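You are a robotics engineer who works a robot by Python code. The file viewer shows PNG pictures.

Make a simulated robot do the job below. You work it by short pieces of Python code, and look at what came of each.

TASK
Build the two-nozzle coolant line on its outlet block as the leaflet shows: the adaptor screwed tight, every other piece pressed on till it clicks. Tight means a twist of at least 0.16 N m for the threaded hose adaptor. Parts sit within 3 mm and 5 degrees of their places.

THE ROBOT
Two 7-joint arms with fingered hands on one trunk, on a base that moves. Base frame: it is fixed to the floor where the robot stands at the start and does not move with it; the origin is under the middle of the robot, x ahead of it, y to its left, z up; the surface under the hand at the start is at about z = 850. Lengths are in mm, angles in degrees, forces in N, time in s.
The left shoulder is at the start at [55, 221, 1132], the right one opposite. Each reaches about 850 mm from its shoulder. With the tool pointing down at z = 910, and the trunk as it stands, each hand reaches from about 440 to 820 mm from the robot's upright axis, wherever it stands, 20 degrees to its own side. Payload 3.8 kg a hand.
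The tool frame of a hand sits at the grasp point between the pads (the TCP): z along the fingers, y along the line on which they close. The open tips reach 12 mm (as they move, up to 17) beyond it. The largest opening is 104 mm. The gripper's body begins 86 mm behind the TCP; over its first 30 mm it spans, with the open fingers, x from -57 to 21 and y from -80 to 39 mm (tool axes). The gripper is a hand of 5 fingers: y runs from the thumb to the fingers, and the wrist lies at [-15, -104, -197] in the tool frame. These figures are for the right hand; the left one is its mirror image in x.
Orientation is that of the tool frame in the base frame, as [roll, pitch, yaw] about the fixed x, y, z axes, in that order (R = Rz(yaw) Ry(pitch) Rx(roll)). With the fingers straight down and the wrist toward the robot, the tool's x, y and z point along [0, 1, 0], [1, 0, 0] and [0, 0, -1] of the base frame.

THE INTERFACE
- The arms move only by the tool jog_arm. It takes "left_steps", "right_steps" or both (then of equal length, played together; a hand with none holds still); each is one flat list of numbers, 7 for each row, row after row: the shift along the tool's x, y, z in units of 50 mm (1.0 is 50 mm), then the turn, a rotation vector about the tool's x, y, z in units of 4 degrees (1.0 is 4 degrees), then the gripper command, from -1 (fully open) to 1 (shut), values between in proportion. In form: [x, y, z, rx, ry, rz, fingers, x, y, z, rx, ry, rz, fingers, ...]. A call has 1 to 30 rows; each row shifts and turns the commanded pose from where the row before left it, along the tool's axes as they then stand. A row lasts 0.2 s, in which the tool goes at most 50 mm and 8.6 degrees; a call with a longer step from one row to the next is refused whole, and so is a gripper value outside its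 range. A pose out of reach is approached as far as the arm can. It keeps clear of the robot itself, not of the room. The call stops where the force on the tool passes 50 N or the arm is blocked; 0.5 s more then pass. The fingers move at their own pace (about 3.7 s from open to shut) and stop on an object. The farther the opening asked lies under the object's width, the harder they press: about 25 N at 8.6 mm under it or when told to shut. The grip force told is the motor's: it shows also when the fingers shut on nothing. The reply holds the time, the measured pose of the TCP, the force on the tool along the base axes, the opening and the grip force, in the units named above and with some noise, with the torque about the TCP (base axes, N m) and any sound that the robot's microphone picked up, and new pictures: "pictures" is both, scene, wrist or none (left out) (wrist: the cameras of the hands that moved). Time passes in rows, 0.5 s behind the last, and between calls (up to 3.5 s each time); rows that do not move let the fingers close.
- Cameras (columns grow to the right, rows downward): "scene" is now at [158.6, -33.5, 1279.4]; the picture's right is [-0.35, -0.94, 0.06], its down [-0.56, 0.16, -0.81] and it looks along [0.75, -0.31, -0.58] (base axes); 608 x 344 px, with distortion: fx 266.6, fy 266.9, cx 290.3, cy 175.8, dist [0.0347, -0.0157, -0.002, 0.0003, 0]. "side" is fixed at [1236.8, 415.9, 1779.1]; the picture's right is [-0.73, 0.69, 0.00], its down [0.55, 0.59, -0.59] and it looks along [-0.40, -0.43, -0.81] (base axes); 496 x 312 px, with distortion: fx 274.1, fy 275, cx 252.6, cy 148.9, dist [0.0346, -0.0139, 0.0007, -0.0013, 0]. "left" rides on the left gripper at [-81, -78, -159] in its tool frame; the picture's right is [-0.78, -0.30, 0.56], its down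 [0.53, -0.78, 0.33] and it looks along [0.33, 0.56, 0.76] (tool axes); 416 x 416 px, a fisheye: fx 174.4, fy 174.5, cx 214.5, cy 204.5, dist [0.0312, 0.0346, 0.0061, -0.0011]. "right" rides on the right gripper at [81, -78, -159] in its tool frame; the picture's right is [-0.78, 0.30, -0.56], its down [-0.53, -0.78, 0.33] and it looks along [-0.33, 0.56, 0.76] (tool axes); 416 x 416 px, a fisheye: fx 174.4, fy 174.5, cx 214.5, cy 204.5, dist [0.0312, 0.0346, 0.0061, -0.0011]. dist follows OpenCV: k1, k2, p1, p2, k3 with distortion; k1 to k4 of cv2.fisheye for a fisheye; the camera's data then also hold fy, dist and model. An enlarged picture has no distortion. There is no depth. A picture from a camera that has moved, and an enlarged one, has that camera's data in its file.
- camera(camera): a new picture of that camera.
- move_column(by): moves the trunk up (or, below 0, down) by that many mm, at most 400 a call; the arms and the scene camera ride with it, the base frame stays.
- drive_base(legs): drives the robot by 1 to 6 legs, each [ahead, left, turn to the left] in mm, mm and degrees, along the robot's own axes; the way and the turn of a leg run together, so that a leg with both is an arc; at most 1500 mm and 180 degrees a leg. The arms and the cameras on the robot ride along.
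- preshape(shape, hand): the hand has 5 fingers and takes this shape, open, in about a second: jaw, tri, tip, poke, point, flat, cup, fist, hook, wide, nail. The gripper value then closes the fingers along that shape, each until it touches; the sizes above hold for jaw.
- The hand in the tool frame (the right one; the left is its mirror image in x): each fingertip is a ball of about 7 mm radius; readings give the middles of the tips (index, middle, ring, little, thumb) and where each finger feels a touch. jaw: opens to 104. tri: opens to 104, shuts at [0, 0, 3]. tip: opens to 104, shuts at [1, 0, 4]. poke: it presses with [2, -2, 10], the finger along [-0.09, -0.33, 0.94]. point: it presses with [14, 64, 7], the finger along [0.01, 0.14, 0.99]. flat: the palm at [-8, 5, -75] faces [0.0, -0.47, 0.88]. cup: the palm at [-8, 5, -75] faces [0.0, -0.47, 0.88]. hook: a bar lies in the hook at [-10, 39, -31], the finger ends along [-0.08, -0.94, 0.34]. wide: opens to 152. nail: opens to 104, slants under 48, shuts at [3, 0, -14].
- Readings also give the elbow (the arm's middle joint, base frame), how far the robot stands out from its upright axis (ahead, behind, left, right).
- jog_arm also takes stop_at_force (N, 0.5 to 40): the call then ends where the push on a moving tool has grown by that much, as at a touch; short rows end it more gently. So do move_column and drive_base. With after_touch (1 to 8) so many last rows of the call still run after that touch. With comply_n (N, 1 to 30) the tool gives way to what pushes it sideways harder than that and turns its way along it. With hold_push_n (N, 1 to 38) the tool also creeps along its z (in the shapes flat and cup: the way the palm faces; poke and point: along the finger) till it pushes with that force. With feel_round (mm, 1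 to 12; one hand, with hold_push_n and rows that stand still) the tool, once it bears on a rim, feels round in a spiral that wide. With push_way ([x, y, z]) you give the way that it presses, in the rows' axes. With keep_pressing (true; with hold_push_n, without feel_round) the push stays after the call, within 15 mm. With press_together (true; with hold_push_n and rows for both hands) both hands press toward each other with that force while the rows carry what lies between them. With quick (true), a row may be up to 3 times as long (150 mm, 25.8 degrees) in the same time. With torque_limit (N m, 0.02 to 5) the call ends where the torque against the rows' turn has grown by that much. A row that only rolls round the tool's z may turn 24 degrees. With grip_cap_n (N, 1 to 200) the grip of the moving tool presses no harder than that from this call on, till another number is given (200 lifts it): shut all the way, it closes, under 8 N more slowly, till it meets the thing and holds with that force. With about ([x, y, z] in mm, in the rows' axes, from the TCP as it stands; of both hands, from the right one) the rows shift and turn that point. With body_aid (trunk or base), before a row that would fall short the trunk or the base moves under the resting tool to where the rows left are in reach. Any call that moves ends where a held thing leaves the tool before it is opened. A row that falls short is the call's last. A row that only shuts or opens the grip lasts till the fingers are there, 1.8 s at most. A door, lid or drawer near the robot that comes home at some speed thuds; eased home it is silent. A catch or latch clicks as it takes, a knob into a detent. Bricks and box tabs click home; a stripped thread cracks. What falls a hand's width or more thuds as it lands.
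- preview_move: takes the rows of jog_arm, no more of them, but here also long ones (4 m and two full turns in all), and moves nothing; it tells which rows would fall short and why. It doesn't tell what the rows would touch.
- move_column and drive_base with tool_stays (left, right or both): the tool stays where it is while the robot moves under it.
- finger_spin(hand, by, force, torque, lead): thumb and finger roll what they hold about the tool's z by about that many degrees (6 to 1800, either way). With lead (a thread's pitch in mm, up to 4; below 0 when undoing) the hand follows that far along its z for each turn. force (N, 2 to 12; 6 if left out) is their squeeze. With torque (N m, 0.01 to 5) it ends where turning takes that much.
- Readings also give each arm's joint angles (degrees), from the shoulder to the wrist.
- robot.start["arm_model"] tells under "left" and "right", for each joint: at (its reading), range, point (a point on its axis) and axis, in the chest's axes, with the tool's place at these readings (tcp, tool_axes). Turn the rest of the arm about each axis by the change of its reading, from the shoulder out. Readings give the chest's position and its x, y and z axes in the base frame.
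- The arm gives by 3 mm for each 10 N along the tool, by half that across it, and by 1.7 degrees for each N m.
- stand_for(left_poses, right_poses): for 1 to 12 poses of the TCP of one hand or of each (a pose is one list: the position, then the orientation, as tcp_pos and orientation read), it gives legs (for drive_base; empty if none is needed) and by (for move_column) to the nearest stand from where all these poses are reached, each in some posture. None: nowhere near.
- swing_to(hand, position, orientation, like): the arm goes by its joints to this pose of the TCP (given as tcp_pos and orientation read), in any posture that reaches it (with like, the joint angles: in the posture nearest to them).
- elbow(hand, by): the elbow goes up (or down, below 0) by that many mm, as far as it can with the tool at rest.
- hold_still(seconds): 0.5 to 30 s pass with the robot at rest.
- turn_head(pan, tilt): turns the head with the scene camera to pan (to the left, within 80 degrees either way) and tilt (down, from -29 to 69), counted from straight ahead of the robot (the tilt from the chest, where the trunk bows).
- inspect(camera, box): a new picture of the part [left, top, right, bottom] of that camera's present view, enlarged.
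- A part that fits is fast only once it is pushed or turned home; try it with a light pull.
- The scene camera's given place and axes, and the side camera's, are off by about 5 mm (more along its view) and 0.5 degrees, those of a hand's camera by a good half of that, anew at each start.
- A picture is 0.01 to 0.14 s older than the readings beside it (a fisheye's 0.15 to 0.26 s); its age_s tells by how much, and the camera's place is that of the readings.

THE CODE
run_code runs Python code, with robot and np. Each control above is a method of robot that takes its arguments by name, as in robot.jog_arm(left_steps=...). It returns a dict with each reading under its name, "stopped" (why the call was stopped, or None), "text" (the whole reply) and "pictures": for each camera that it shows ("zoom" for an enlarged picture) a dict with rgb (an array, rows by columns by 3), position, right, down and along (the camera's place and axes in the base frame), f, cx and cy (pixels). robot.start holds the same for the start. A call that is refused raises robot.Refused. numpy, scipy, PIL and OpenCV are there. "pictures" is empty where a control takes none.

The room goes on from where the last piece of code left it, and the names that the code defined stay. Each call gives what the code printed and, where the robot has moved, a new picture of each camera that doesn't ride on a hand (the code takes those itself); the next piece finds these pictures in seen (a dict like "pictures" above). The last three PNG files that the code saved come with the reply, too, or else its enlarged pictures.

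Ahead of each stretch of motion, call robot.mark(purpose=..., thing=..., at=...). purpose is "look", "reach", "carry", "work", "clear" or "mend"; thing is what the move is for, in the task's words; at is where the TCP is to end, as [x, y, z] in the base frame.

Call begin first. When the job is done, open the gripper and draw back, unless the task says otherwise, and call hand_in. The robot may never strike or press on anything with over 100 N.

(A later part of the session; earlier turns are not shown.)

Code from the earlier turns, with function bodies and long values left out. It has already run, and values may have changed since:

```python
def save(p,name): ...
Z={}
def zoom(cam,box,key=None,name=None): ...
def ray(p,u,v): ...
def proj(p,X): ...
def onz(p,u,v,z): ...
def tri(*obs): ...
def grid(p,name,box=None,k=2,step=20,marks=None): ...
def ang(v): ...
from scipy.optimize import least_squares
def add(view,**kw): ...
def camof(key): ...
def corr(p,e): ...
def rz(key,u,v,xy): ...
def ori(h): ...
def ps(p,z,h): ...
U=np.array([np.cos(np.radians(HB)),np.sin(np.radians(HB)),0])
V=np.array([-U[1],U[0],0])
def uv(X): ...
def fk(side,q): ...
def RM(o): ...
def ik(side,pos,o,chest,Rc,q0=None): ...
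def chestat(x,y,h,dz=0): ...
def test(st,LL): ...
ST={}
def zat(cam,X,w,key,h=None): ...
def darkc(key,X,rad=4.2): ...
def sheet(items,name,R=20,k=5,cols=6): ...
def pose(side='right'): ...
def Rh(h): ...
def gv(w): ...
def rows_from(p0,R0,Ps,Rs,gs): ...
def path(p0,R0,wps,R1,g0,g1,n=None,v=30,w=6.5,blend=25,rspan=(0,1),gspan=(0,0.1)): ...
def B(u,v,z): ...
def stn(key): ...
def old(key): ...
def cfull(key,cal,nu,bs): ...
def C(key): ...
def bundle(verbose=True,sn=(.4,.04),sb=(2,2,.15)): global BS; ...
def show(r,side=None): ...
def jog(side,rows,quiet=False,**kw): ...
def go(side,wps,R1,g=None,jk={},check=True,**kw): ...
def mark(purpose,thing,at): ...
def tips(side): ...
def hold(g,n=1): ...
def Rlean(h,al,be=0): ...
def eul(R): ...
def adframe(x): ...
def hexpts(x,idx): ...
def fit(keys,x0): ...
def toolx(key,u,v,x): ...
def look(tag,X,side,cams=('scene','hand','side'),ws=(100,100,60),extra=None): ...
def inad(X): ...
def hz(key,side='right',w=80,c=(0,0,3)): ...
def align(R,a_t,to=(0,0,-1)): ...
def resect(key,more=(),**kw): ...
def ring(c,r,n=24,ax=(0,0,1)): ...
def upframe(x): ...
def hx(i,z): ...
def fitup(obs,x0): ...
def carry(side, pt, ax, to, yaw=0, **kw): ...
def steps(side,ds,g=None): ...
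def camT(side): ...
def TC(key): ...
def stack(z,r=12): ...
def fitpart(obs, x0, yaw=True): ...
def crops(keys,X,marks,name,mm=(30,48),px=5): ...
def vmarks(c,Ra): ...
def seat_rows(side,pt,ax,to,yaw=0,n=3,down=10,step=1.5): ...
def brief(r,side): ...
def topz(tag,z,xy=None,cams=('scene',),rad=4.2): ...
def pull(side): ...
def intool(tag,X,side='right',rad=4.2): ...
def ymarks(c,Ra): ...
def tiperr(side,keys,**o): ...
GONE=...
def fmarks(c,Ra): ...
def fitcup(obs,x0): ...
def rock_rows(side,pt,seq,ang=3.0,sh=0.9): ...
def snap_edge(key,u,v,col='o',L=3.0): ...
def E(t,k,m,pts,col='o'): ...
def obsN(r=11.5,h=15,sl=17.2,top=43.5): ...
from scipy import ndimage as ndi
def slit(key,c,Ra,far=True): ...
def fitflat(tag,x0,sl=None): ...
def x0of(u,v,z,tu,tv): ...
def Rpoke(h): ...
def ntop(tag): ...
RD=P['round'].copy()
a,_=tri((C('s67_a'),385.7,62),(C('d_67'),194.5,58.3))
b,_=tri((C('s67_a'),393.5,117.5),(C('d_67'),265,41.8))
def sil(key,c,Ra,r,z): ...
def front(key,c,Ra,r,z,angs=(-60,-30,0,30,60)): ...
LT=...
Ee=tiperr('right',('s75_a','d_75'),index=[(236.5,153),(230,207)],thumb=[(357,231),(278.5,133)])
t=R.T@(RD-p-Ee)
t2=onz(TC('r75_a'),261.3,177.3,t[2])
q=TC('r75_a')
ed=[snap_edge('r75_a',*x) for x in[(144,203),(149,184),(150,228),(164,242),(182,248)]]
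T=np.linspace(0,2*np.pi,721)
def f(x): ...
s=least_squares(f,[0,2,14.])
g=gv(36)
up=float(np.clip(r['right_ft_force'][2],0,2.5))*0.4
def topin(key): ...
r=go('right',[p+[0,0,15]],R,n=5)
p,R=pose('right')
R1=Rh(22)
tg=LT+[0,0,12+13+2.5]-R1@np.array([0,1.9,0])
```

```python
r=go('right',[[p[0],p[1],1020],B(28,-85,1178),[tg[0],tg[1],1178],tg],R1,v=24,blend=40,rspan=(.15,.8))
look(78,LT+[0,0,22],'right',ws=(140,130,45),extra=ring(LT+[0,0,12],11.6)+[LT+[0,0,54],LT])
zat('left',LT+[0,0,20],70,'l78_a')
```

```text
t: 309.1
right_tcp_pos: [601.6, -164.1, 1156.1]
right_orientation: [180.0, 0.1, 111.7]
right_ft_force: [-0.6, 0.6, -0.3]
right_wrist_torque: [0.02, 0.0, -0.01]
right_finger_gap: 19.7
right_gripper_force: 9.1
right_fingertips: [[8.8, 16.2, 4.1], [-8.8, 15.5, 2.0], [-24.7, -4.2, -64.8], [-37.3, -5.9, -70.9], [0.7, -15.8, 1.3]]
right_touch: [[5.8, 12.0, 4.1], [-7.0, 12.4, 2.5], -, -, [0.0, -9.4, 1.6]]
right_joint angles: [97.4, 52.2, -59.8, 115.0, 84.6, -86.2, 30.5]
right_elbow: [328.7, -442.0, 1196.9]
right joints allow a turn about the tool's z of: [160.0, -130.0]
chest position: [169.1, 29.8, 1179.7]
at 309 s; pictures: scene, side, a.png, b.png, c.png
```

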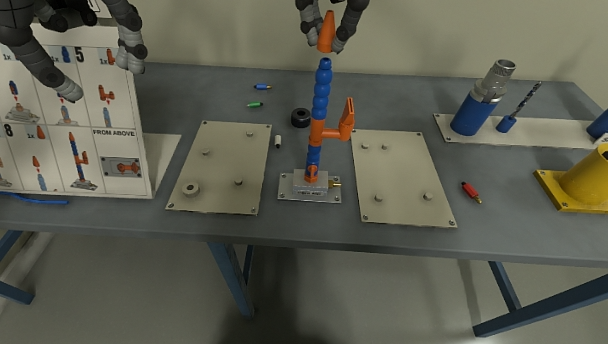

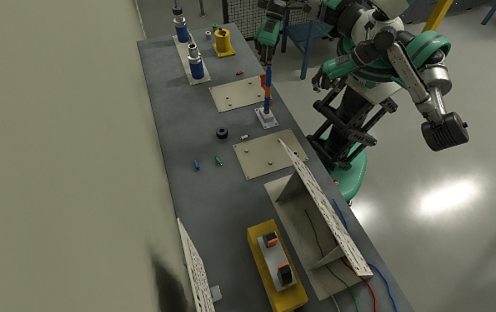

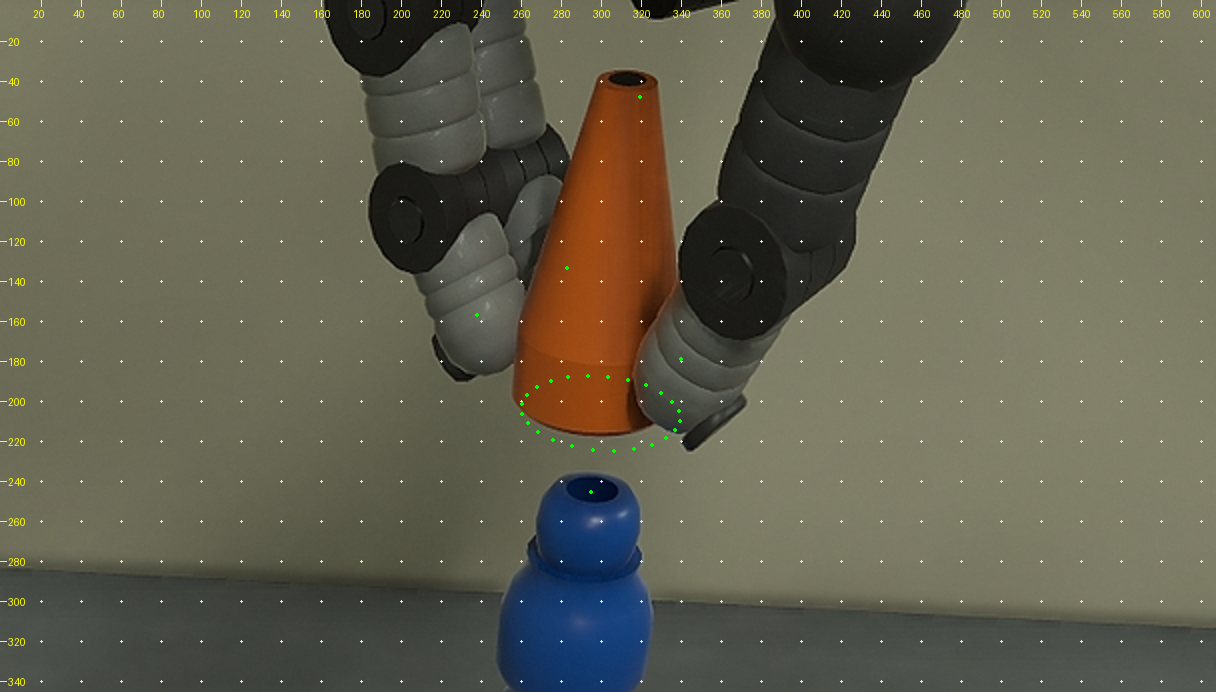

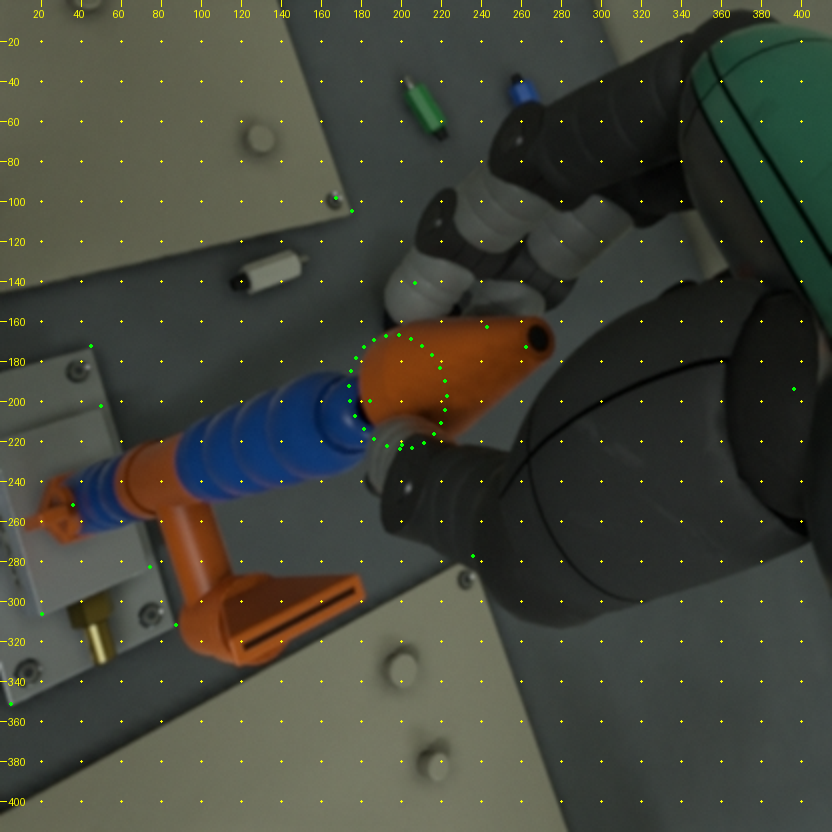

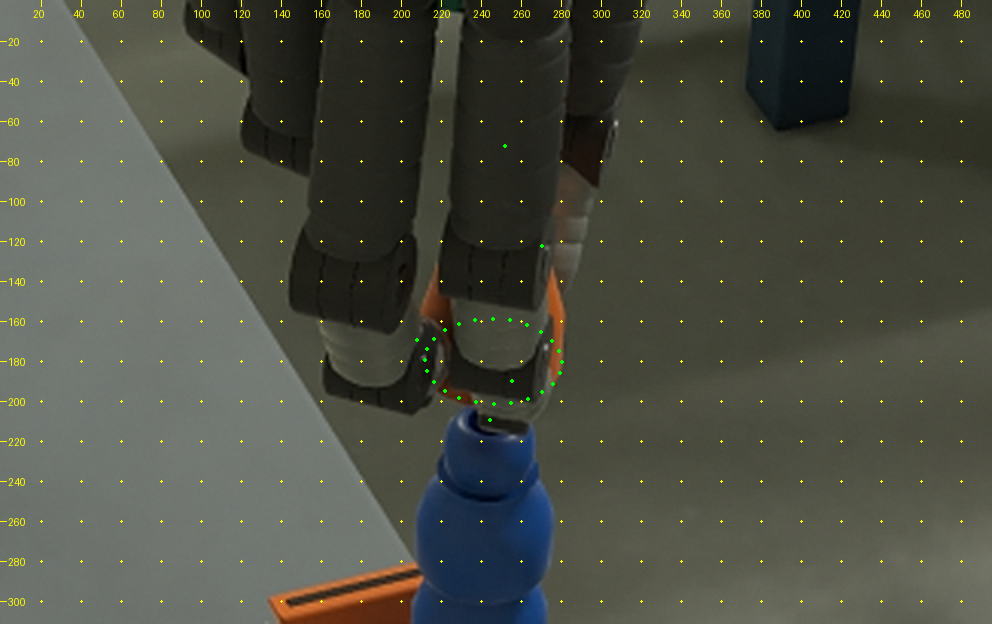

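```python
grid(Z['l78_a'],'a.png',marks=proj(C('l78_a'),ring(LT+[0,0,14],11.6)+[LT+[0,0,56],LT]),k=3,box=(80,60,340,360),step=10)
grid(Z['d_78'],'b.png',box=(195,115,300,250),k=7,step=10)
```

```text
at 309 s; pictures: a.png, b.png
```

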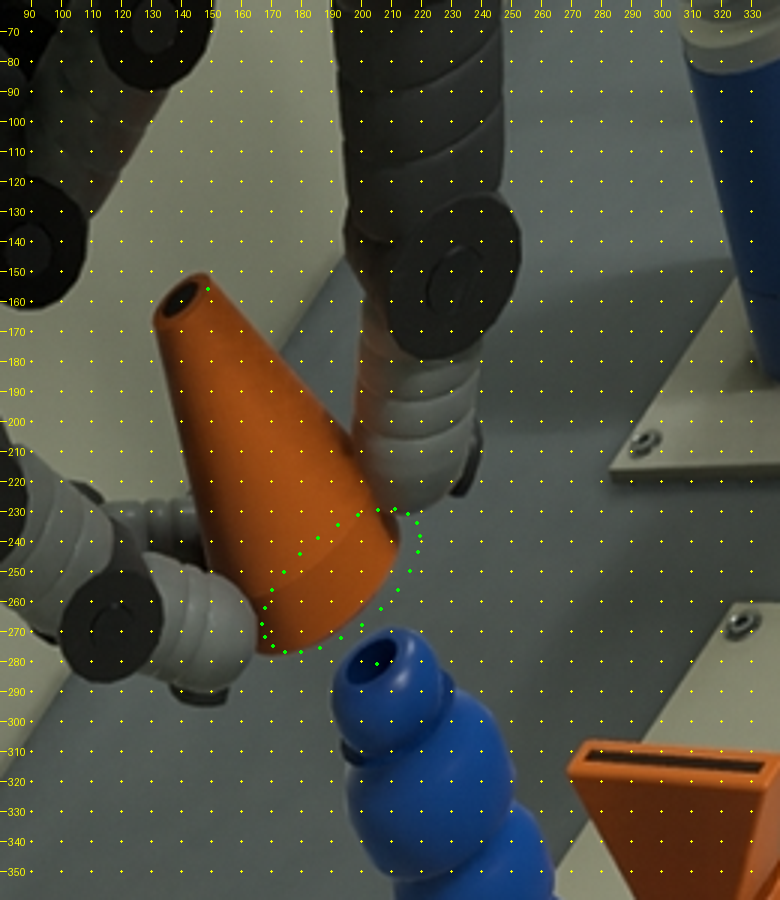

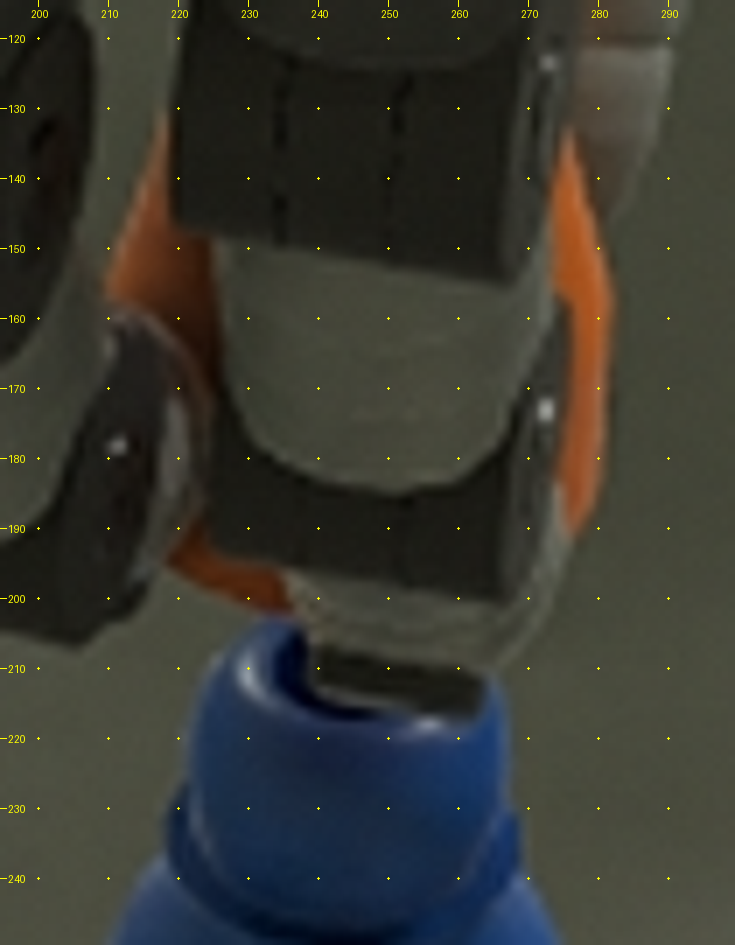

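```python
resect('l78_a',more=[('l78_a',LT,(203,280)),('l78_a',a,(274.5,311)),('l78_a',b,(334,315.5))])
resect('s78_a',more=[('s78_a',LT,(295.5,244.3))])
resect('r78_a',Lcorner_fr=(175,106),p_fr=(87,313),p_fl=(45.5,173.5),more=[('r78_a',a,(176.5,294)),('r78_a',b,(121.5,323))])
for r_ in(11.6,11.9):
    o=[('p','s78_a',[0,0,42.1],313,39),('p','l78_a',[0,0,42.1],139.3,159.3),('p','r78_a',[0,0,42.1],268.3,168.7)]
    o+=E('r','s78_a',(r_,0),[(255.7,196),(262,208),(280,215),(300,217),(318,215)])+E('c','s78_a',r_,[(257,180)])
    o+=E('r','l78_a',(r_,0),[(211.5,239),(207,252),(195,266),(182,275),(170,277.5)])
    o+=E('c','d_78',r_,[(281.3,165),(280.7,178)])+E('r','d_78',(r_,0),[(278,189),(221,196.5),(229,200.5)])
    c,Ra=fitpart(o,[0,0,1143,0,0,0])
crops(['s78_a','l78_a','d_78'],c+[0,0,10],ring(c,11.9,ax=Ra[:,2])+ring(c+10*Ra[:,2],11.9,ax=Ra[:,2])+ring(c+42.1*Ra[:,2],4,12)+ring(LT,4,12),'',mm=(30,45))
```

```text
l78_a [0.62 0.04 0.39 0.   0.05 0.03] 0.5269291536192782
s78_a [-0.11  0.17  0.09 -0.02 -0.01 -0.  ] 0.012365222859273219
r78_a [ 0.05 -0.69 -0.81  0.06  0.04  0.01] 0.7277086513778102
bottom uvz [   0.32    1.75 1142.6 ] tilt to u,v [ 1.58 -0.1 ] yaw -297.5 sd [ 0.16  0.13  0.    0.3   0.37 64.42] 
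res [ 1.8 -2.4  0.7  1.1 -0.7 -0.8 -0.6  0.6  1.   0.7  0.6 -0.3 -1.6 -2.2 -2.6 -2.9 -2.9  1.4  1.1  1.4  0.8  1.2]
bottom uvz [   0.61    1.5  1142.75] tilt to u,v [0.89 0.32] yaw -81.6 sd [ 0.16  0.16  0.    0.32  0.38 46.16] 
res [ 1.7 -2.7  0.9  0.8 -0.9 -0.9 -0.7  0.7  1.   0.7  0.5 -0.6 -2.3 -2.3 -2.6 -2.8 -2.9  1.3  1.2  1.6  0.3  1. ]
at 309 s; pictures: a.png, b.png, c.png
```

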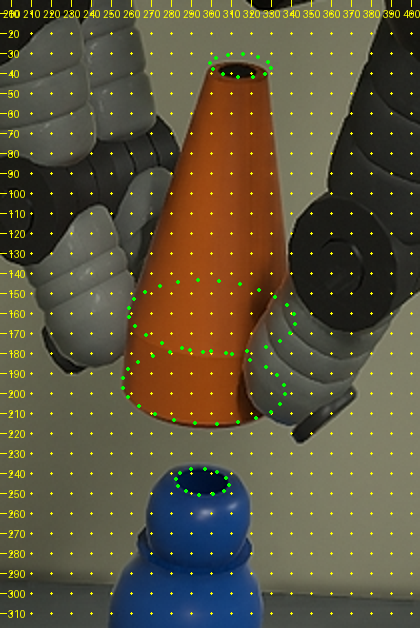

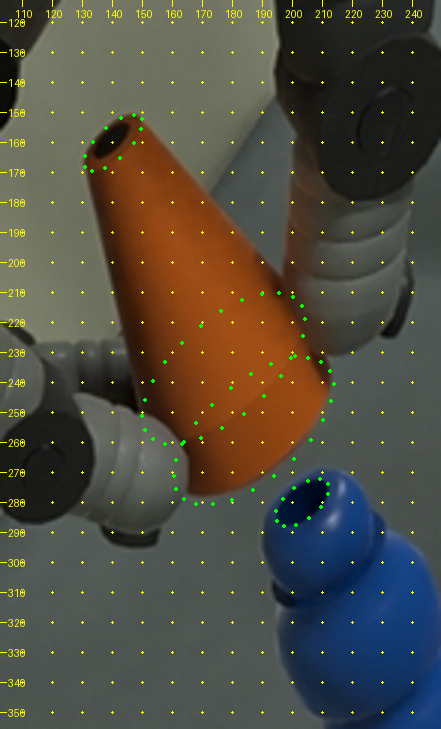

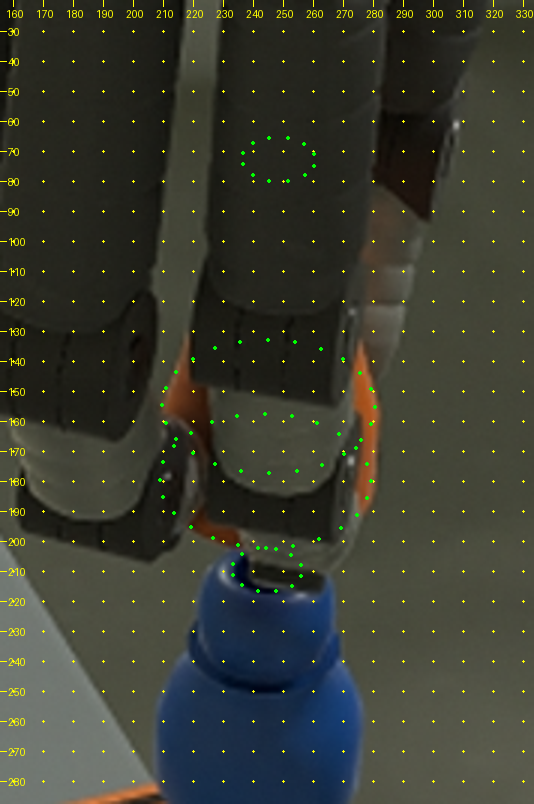

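```python
r_=11.7;h_=41.1
o=[('p','s78_a',[0,0,h_],313,39),('p','l78_a',[0,0,h_],139.3,159.3),('p','r78_a',[0,0,h_],268.3,168.7)]+[(t,k,((r_,0) if t=='r' else r_),u,v) for t,k,m,u,v in o[3:]]
c,Ra=fitpart(o,[0,0,1143,0,0,0])
assert np.linalg.norm(uv(c)-[0.3,1.7,1143])<1.3 and Ra[2,2]>np.cos(np.radians(3.5))
p,R=pose('right')
mark('work','round nozzle',p+(LT-[0,0,10]-c))
r=jog('right',seat_rows('right',c,Ra[:,2],LT+[0,0,2.5],n=4,down=21),stop_at_force=8.5,grip_cap_n=12)
snapped='snap' in r['text']
if snapped: pull('right')
look(79,LT+[0,0,10],'right',cams=('scene','left','side'),ws=(140,70,45),extra=ring(LT+[0,0,-9.5],11.7)+[LT+[0,0,31.6]])
```

```text
bottom uvz [   0.21    1.76 1142.8 ] tilt to u,v [ 2.65 -0.4 ] yaw -45.3 sd [ 0.16  0.14  0.    0.32  0.39 54.04] 
res [ 2.1  0.2  0.9  2.9 -0.7 -0.2 -0.7  1.4  2.1  1.8  1.4 -0.6 -2.  -1.8 -2.  -2.3 -2.6  1.1  0.5  1.4  0.9  1.3]
t: 312.2
right_tcp_pos: [599.4, -166.4, 1139.2]
right_orientation: [178.1, 2.3, 111.8]
right_ft_force: [0.7, 0.1, 3.1]
right_wrist_torque: [0.0, -0.04, -0.01]
right_finger_gap: 18.2
right_gripper_force: 12.2
right_fingertips: [[8.9, 15.0, 3.8], [-7.8, 16.0, 3.1], [-24.7, -4.2, -64.8], [-37.3, -5.9, -70.9], [-1.5, -15.8, 3.3]]
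right_touch: [[5.9, 11.0, 4.0], [-6.9, 12.1, 3.0], -, -, [-1.2, -10.3, 3.3]]
right_joint angles: [95.1, 54.3, -60.4, 119.2, 80.8, -83.6, 31.5]
right_elbow: [319.0, -448.0, 1186.1]
right joints allow a turn about the tool's z of: [170.0, -170.0]
chest position: [168.6, 29.8, 1179.7]
stopped in row 13 (right hand): the force on the tool changed by as much as was asked; the commanded pose now lies on the row's line, as far along as the tool got
STOPPED stopped in row 13 (right hand): the force on the tool changed by as much as was asked; the commanded pose now lies on the row's line, as far along as the tool got
at 312 s; pictures: scene, side, a.png, b.png, c.png
```

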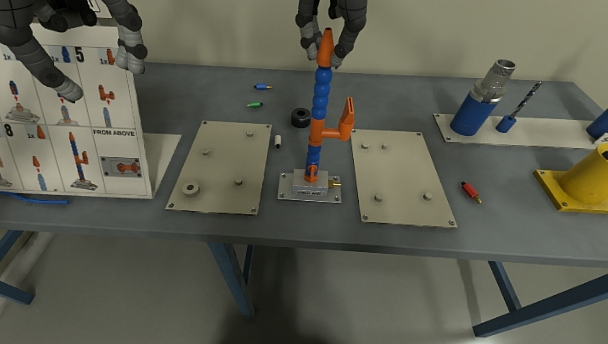

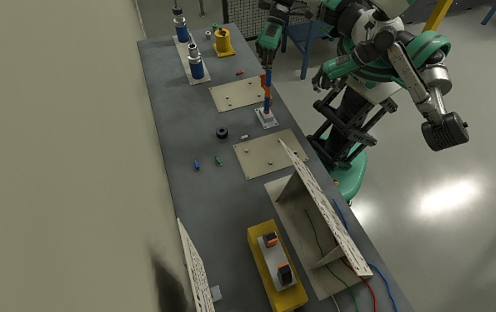

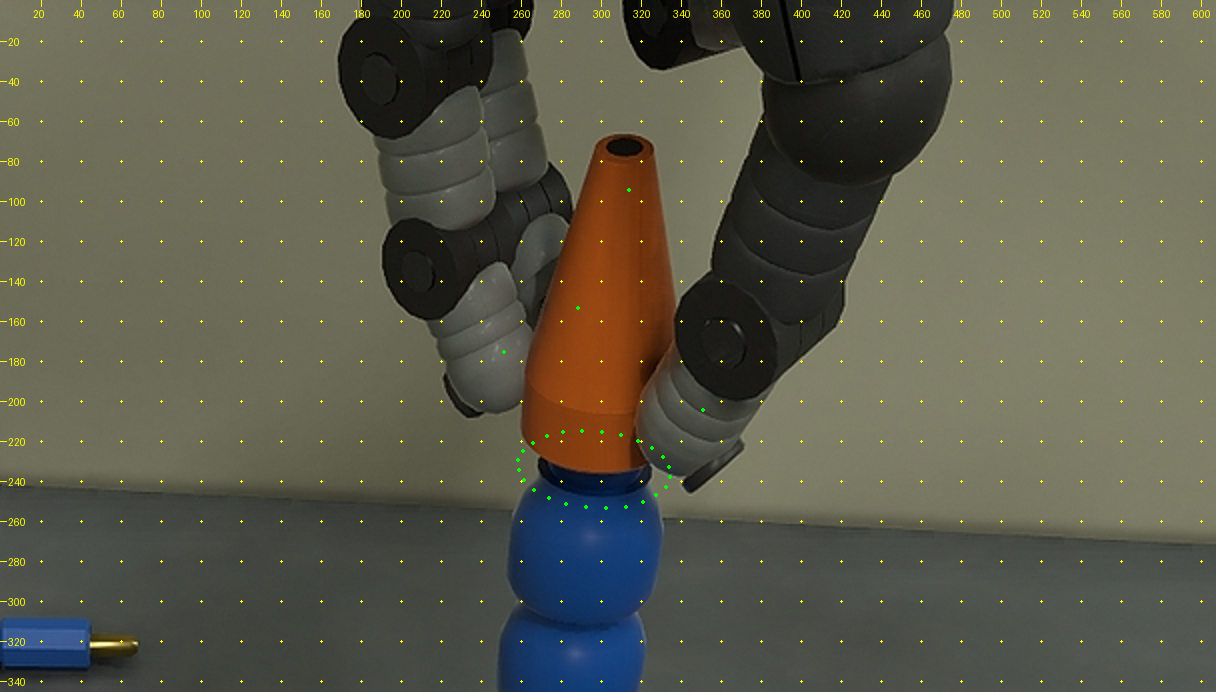

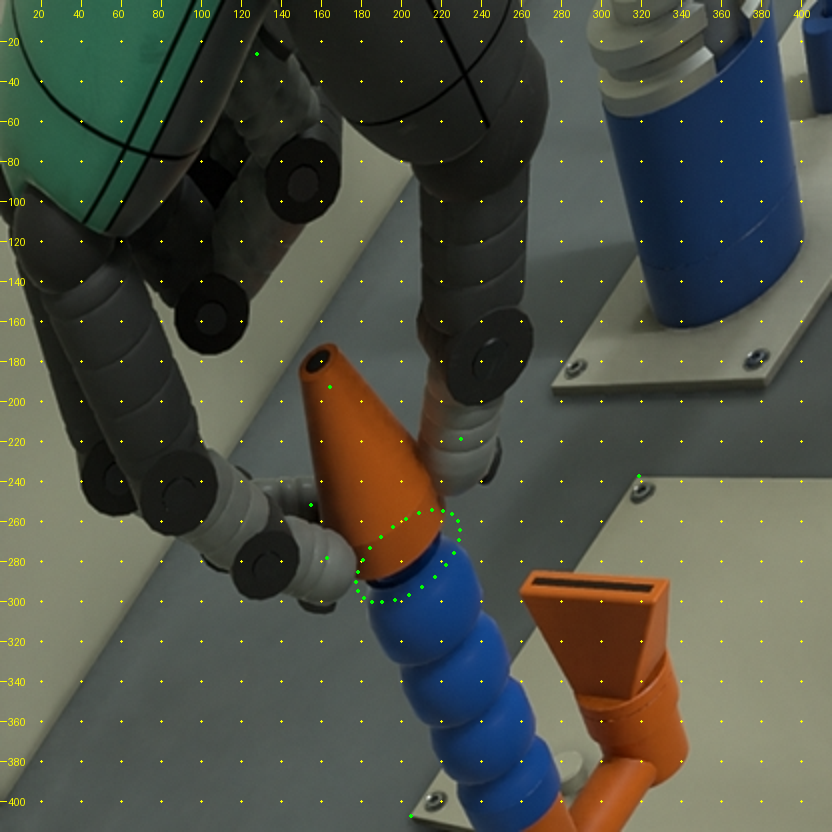

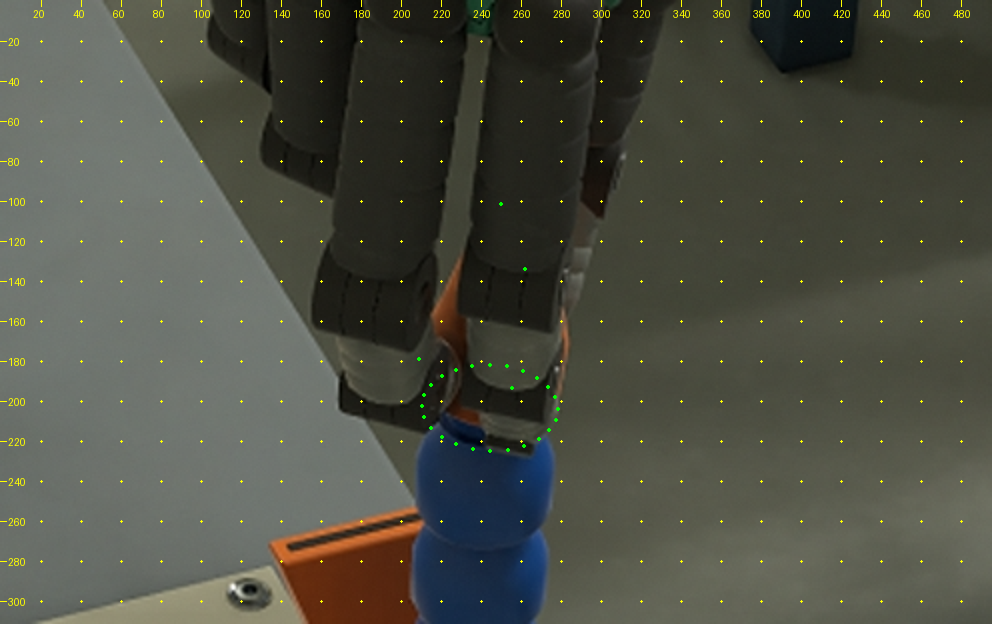

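```python
resect('l79_a',Rcorner_fl=(204,406.5),more=[('l79_a',a,(265,289.3)),('l79_a',b,(326,292.7))])
r_=11.7
for h_ in(41.5,42.1):
    o=[('p','s79_a',[0,0,h_],311.5,72.5),('p','l79_a',[0,0,h_],158.3,179.3)]+E('r','s79_a',(r_,0),[(260,213),(266,226),(283,234),(302,236),(316,234)])+E('r','l79_a',(r_,0),[(221,255),(212,272),(198,284),(186,289)])+E('c','d_79',r_,[(283.3,175),(282,190)])
    c,Ra=fitpart(o,[0,0,1125,0,0,0])
crops(['s79_a','l79_a','d_79'],c+[0,0,10],ring(c,11.7,ax=Ra[:,2])+ring(c+10*Ra[:,2],11.7,ax=Ra[:,2])+ring(c+42.1*Ra[:,2],4,12)+ring(LT-[0,0,20],11.9),'',mm=(30,45))
```

```text
l79_a [ 0.97  0.64  0.4   0.01 -0.01  0.1 ] 0.8530215590305374
bottom uvz [  -1.43    0.31 1126.17] tilt to u,v [-3.43  2.18] yaw -256.6 sd [ 0.19  0.19  0.    0.36  0.47 83.68] 
res [-0.7  0.8 -0.8 -1.2 -0.9 -1.3 -0.5 -0.2 -0.1 -1.1  0.7  1.2  1.4  0.5  0.3]
bottom uvz [  -1.19    0.3  1126.15] tilt to u,v [-4.66  2.5 ] yaw -697.7 sd [ 0.21  0.26  0.    0.42  0.49 89.59] 
res [-1.3 -0.1 -0.4 -2.  -0.9 -1.5 -1.  -0.6 -0.3 -0.9  0.5  1.   1.2  0.7  0.8]
at 312 s; pictures: a.png, b.png, c.png
```

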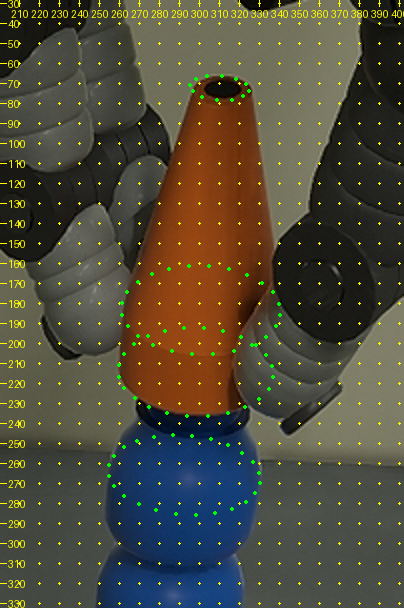

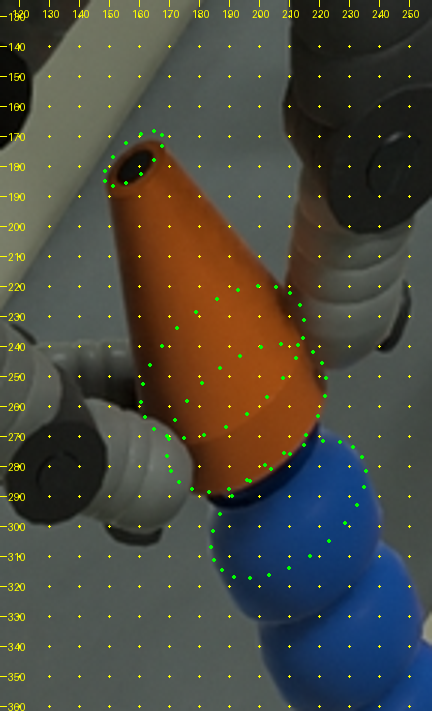

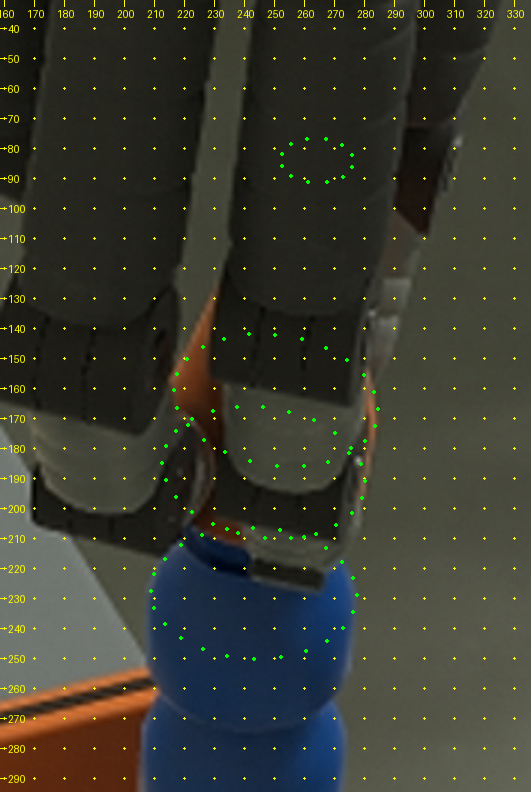

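```python
ax=np.array([0,0,1.])+np.radians(-2.8)*U+np.radians(1.0)*V
r=jog('right',seat_rows('right',c,ax,c+0.4*U+[0,0,-2.5],n=3,down=3,step=1.5),stop_at_force=6.5)
look(80,LT+[0,0,10],'right',cams=('scene','left','side'),ws=(140,70,45),extra=ring(LT+[0,0,-4],11.7)+[LT+[0,0,37.6]])
```

```text
t: 313.5
right_tcp_pos: [599.0, -165.0, 1137.0]
right_orientation: [179.1, -0.2, 111.8]
right_ft_force: [0.4, -0.1, 9.6]
right_wrist_torque: [-0.01, -0.05, 0.03]
right_finger_gap: 19.1
right_gripper_force: 11.3
right_fingertips: [[8.0, 14.3, 2.8], [-7.8, 16.0, 3.1], [-24.7, -4.2, -64.8], [-37.3, -5.9, -70.9], [-0.3, -16.1, 3.9]]
right_touch: [[5.8, 11.1, 2.2], [-6.4, 9.9, 3.7], -, -, [-0.6, -11.3, 1.8]]
right_joint angles: [94.4, 54.4, -59.8, 117.7, 83.0, -83.4, 30.9]
right_elbow: [319.1, -446.7, 1183.2]
right joints allow a turn about the tool's z of: [170.0, -170.0]
chest position: [166.8, 29.2, 1180.3]
at 313 s; pictures: scene, side, a.png, b.png, c.png
```

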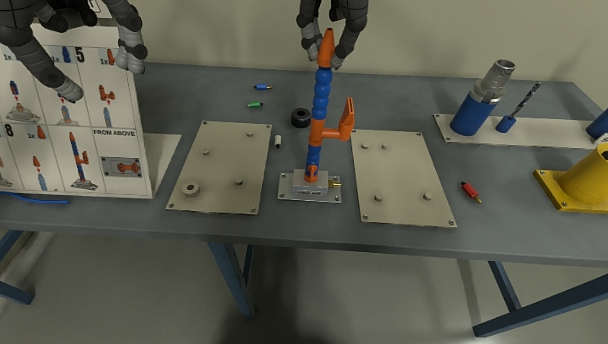

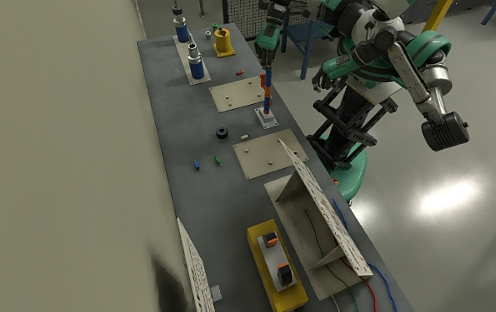

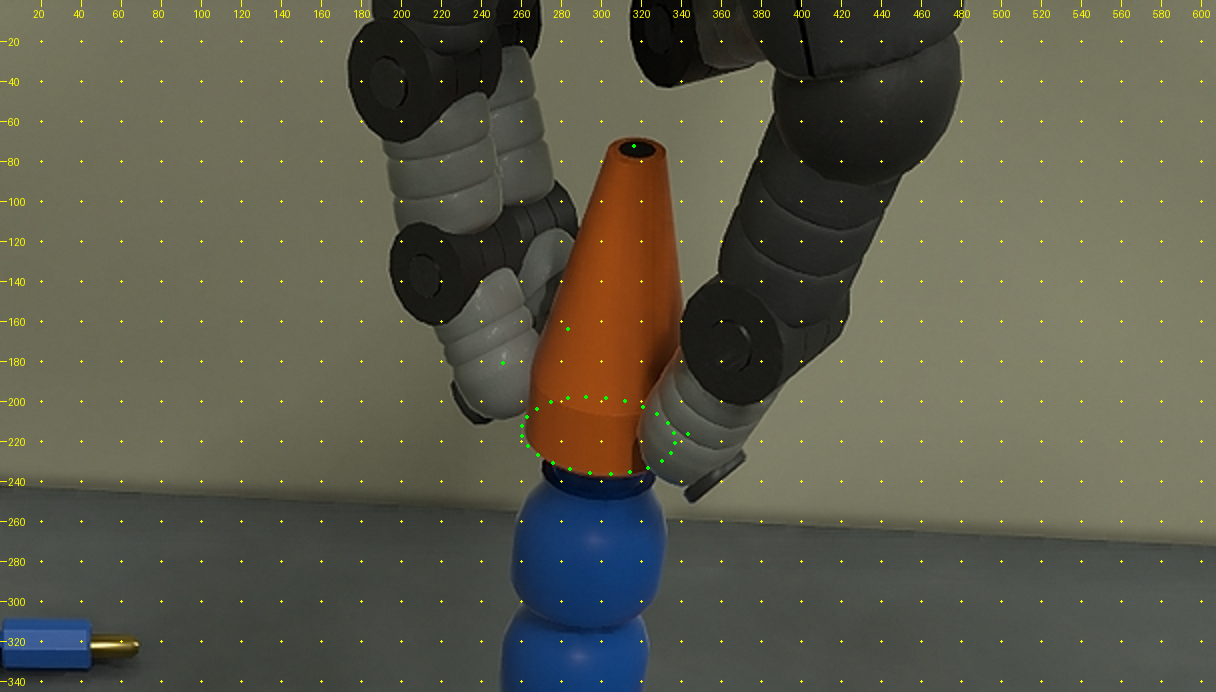

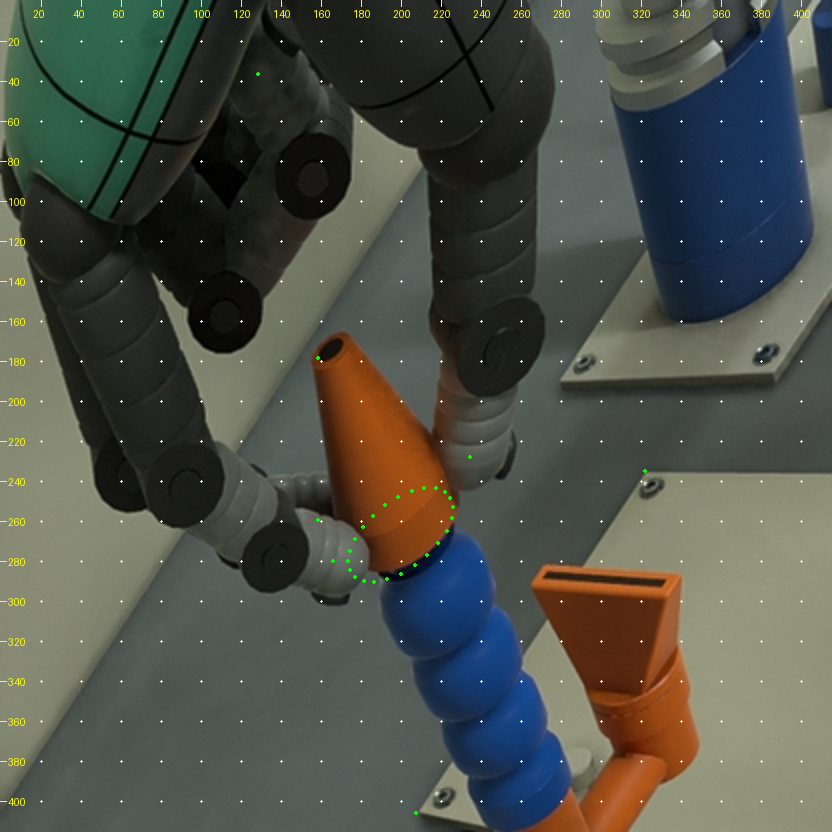

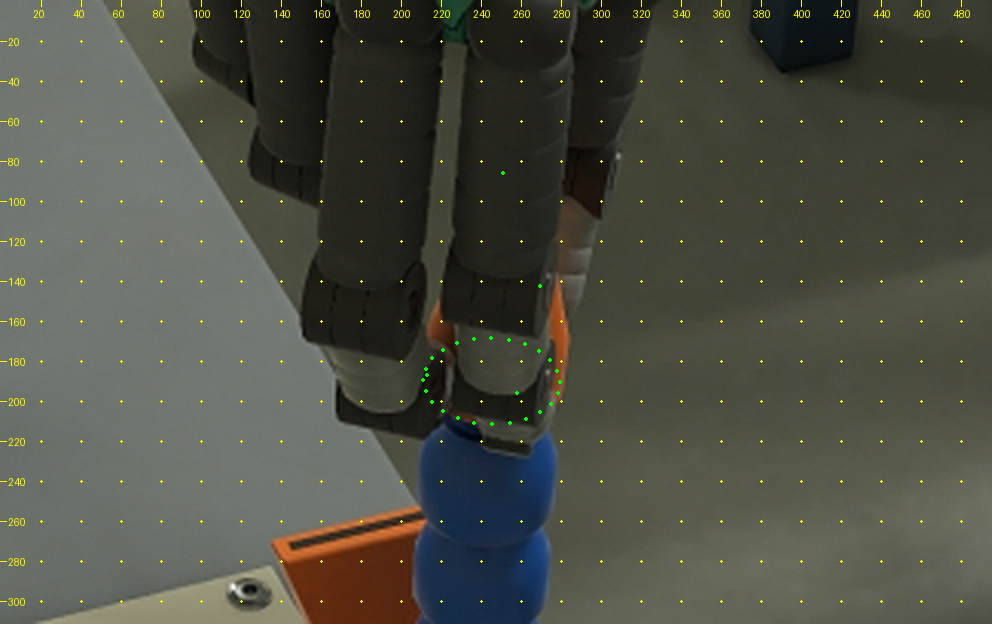

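```python
r=jog('right',steps('right',[0.25*U+0.35*V+[0,0,2.5]]*2)+hold(gv(28),1)+steps('right',[[0,0,2],[0,0,3.5],[0,0,3]],g=gv(28)),quiet=True);brief(r,'right');print(r['right_finger_gap'],r.get('right_touch'))
look(81,LT+[0,0,10],'right',cams=('scene','left','side'),ws=(140,70,45),extra=ring(LT+[0,0,-3.5],11.7)+[LT+[0,0,38.1]]+ring(LT+[0,0,14],9.9))
```

```text
{'tcp_pos': [601.9, -166.0, 1145.2], 'ft_force': [-0.5, -0.1, -0.1], 'gripper_force': 0.1}
27.8 None
at 316 s; pictures: scene, side, a.png, b.png, c.png
```

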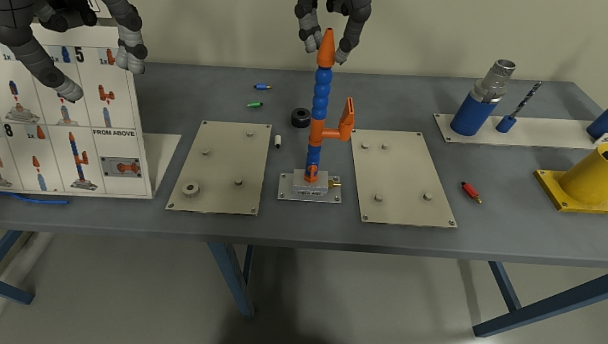

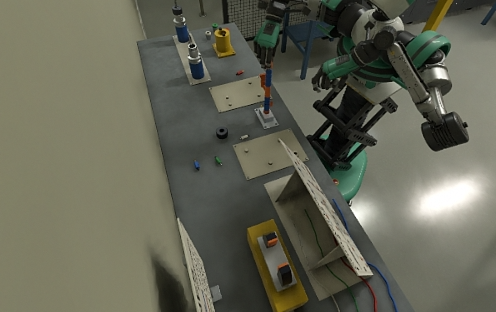

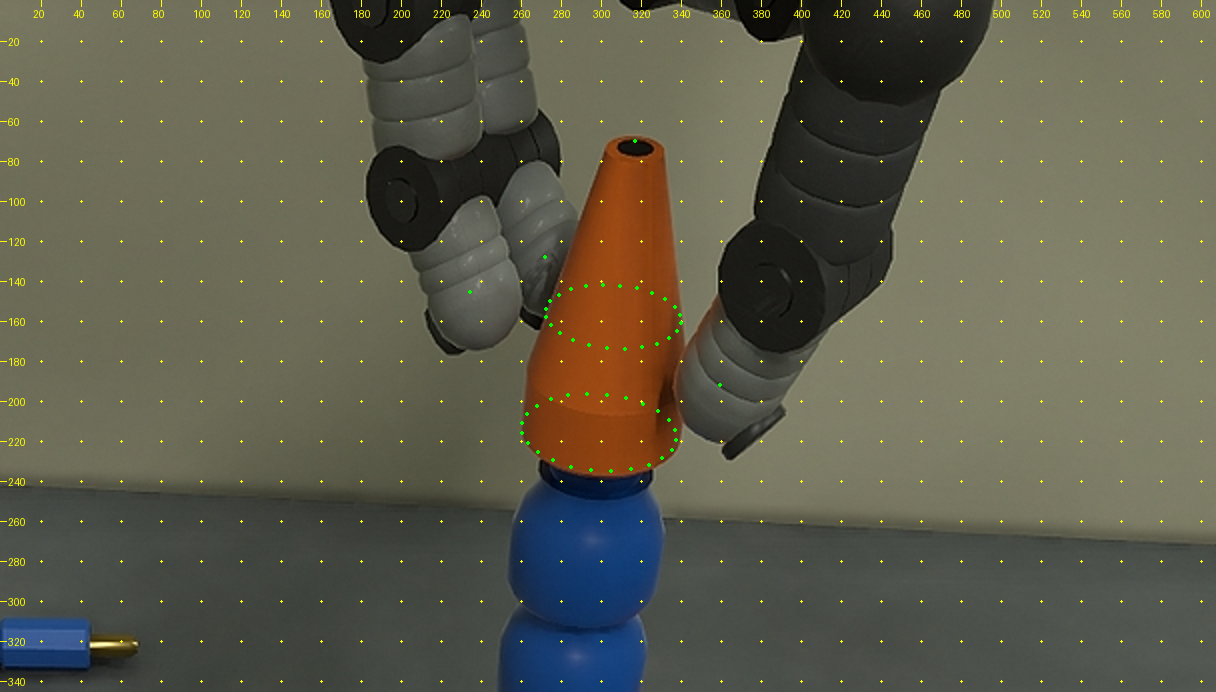

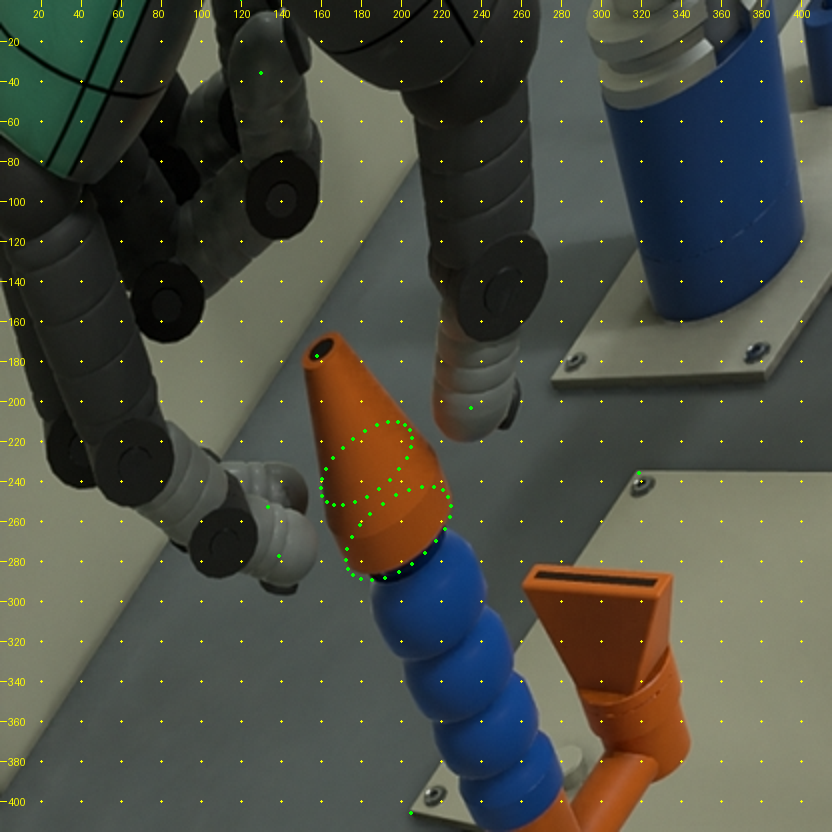

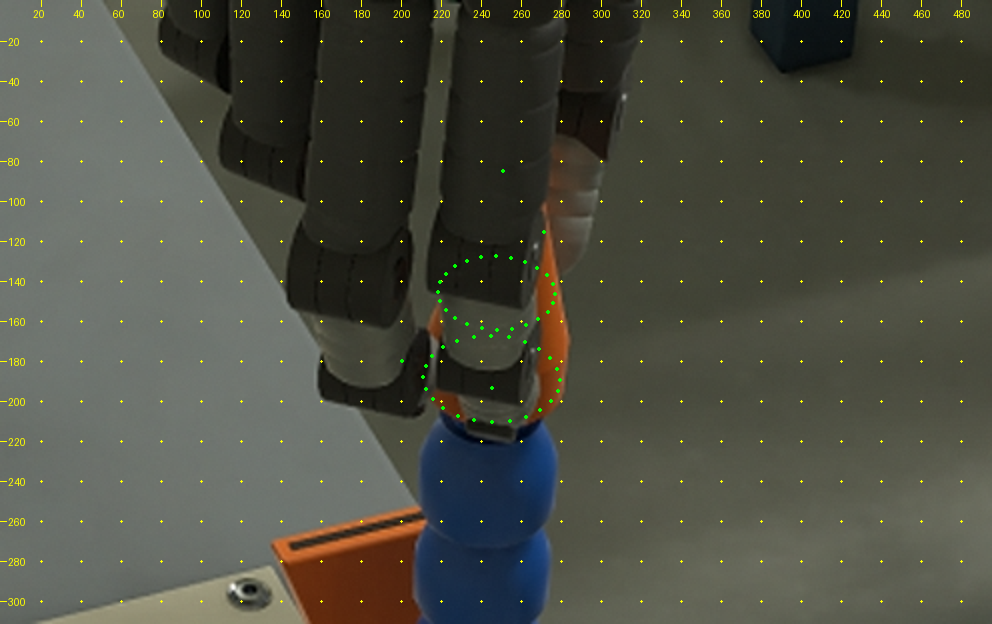

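```python
resect('l81_a',Rcorner_fl=(204.5,404),more=[('l81_a',a,(266,286.3)),('l81_a',b,(327.5,290.7))])
def fitround(tag,x0,ts,tl):
    c,Ra=upframe(x0);ks,kl='s%s_a'%tag,'l%s_a'%tag
    o=[('p',ks,[0,0,41.4],*ts),('p',kl,[0,0,41.4],*tl)]+E('r',ks,(11.7,0),front(ks,c,Ra,11.7,0,(-85,-50,0,50,85)))+E('r',kl,(11.7,0),front(kl,c,Ra,11.7,0,(-85,-50,0,50,85)))
    return fitpart(o,x0)
c,Ra=fitround(81,[-1.5,-.3,1126,0,0,0],(317,73),(160,174))
Ee=tiperr('right',('s81_a','l81_a'),index=[(236,151),(139,275)],thumb=[(361,195),(233,202)])
p,R=pose('right');tp=tips('right');print([uv(x+Ee) for x in tp[[0,1,4]]],ST['right_fingertips'])
print('nozzle axis at 17 mm, in tool',R.T@(c+17*Ra[:,2]-p-Ee))
hz('r81_a',c=(0,0,-5),w=100);print(topin('r81_a'),onz(TC('r81_a'),*topin('r81_a')[0],-21))
```

```text
l81_a [ 0.9   0.97  0.75 -0.04 -0.04  0.08] 0.9881672514037518
bottom uvz [  -1.39   -0.09 1125.54] tilt to u,v [-1.57  0.38] yaw 180.3 sd [ 0.29  0.13  0.    0.43  0.52 38.87] 
res [-0.2  1.1 -0.8 -0.6  0.2 -0.3 -0.1 -0.   0.9  0.9  0.6  0.7  0.5  0.1]
index [ 0.2  -0.62 -1.57] [0.05 0.05]
thumb [ 1.37 -0.68 -1.78] [0.33 0.33]
[array([   9.39,   20.35, 1139.62]), array([  21.03,    9.07, 1140.13]), array([ -15.25,  -15.5 , 1139.47])] [[8.9, 21.0, 4.1], [-7.3, 21.4, 3.5], [-25.5, -7.3, -55.5], [-37.3, -7.8, -62.1], [0.6, -21.7, 3.9]]
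nozzle axis at 17 mm, in tool [ 2.3  -1.25  0.99]
(array([238.98, 190.07]), array([  3.01,  -3.11, -29.  ])) [ -1.65   1.46 -21.  ]
at 316 s; pictures: 767_zoom.png
```

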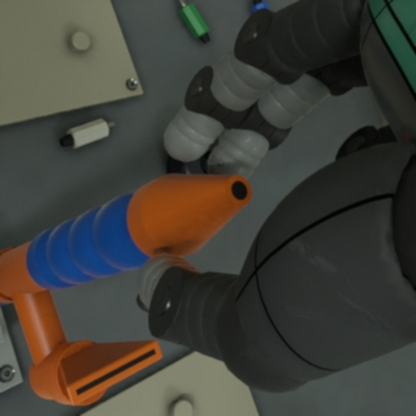

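```python
r=jog('right',[1.9/50,-2.7/50,-4.0/50,0,0,0,gv(28)]+hold(gv(4),4),grip_cap_n=12)
p,R=pose('right');way=R.T@np.array([0.1,0,-1.]);way=[float(x) for x in way/np.linalg.norm(way)]
snapped=False
if r['right_gripper_force']>8 and not r['stopped']:
    for F in (10,15,19):
        r=jog('right',hold(gv(4),5),hold_push_n=F,push_way=way,grip_cap_n=13,quiet=True);brief(r,'right');print('  ',r['right_wrist_torque'],r['right_finger_gap'],r.get('right_touch'))
        snapped='snap' in r['text']
        if snapped or r['stopped'] or np.hypot(*r['right_mean force'][:2])>2.5 or r['right_ft_force'][2]<F*.6 or p[2]-r['right_tcp_pos'][2]>10: break
look(82,LT+[0,0,10],'right',cams=('scene','left','side'),ws=(140,70,45),extra=ring(LT+[0,0,-9.5],11.7)+[LT+[0,0,31.9]])
```

```text
t: 318.0
right_tcp_pos: [598.0, -163.9, 1149.3]
right_orientation: [179.4, -0.2, 111.8]
right_ft_force: [1.9, 0.3, 2.1]
right_mean force: [2.41, 0.37, 1.81]
right_wrist_torque: [0.0, -0.09, -0.02]
right_finger_gap: 13.8
right_gripper_force: 12.6
right_fingertips: [[8.8, 12.7, 2.8], [-9.6, 14.4, 4.2], [-24.9, -6.5, -64.0], [-35.9, -7.5, -69.3], [0.2, -13.5, 2.4]]
right_touch: [[4.3, 9.3, 4.0], [-5.3, 11.0, 9.9], -, -, [0.3, -9.0, 4.5]]
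right_joint angles: [95.8, 53.4, -59.0, 116.7, 84.1, -85.3, 31.0]
right_elbow: [323.8, -444.8, 1190.8]
right joints allow a turn about the tool's z of: [170.0, -140.0]
chest position: [168.3, 29.4, 1179.9]
{'tcp_pos': [597.9, -164.8, 1149.0], 'ft_force': [1.4, -0.3, 10.0], 'mean force': [2.7, 0.7, 7.58], 'gripper_force': 13.2}
   [0.0, -0.05, -0.04] 13.3 [[6.8, 8.2, 4.9], [-5.2, 11.0, 10.6], None, None, [-0.6, -9.2, 4.4]]
at 319 s; pictures: scene, side, a.png, b.png, c.png
```

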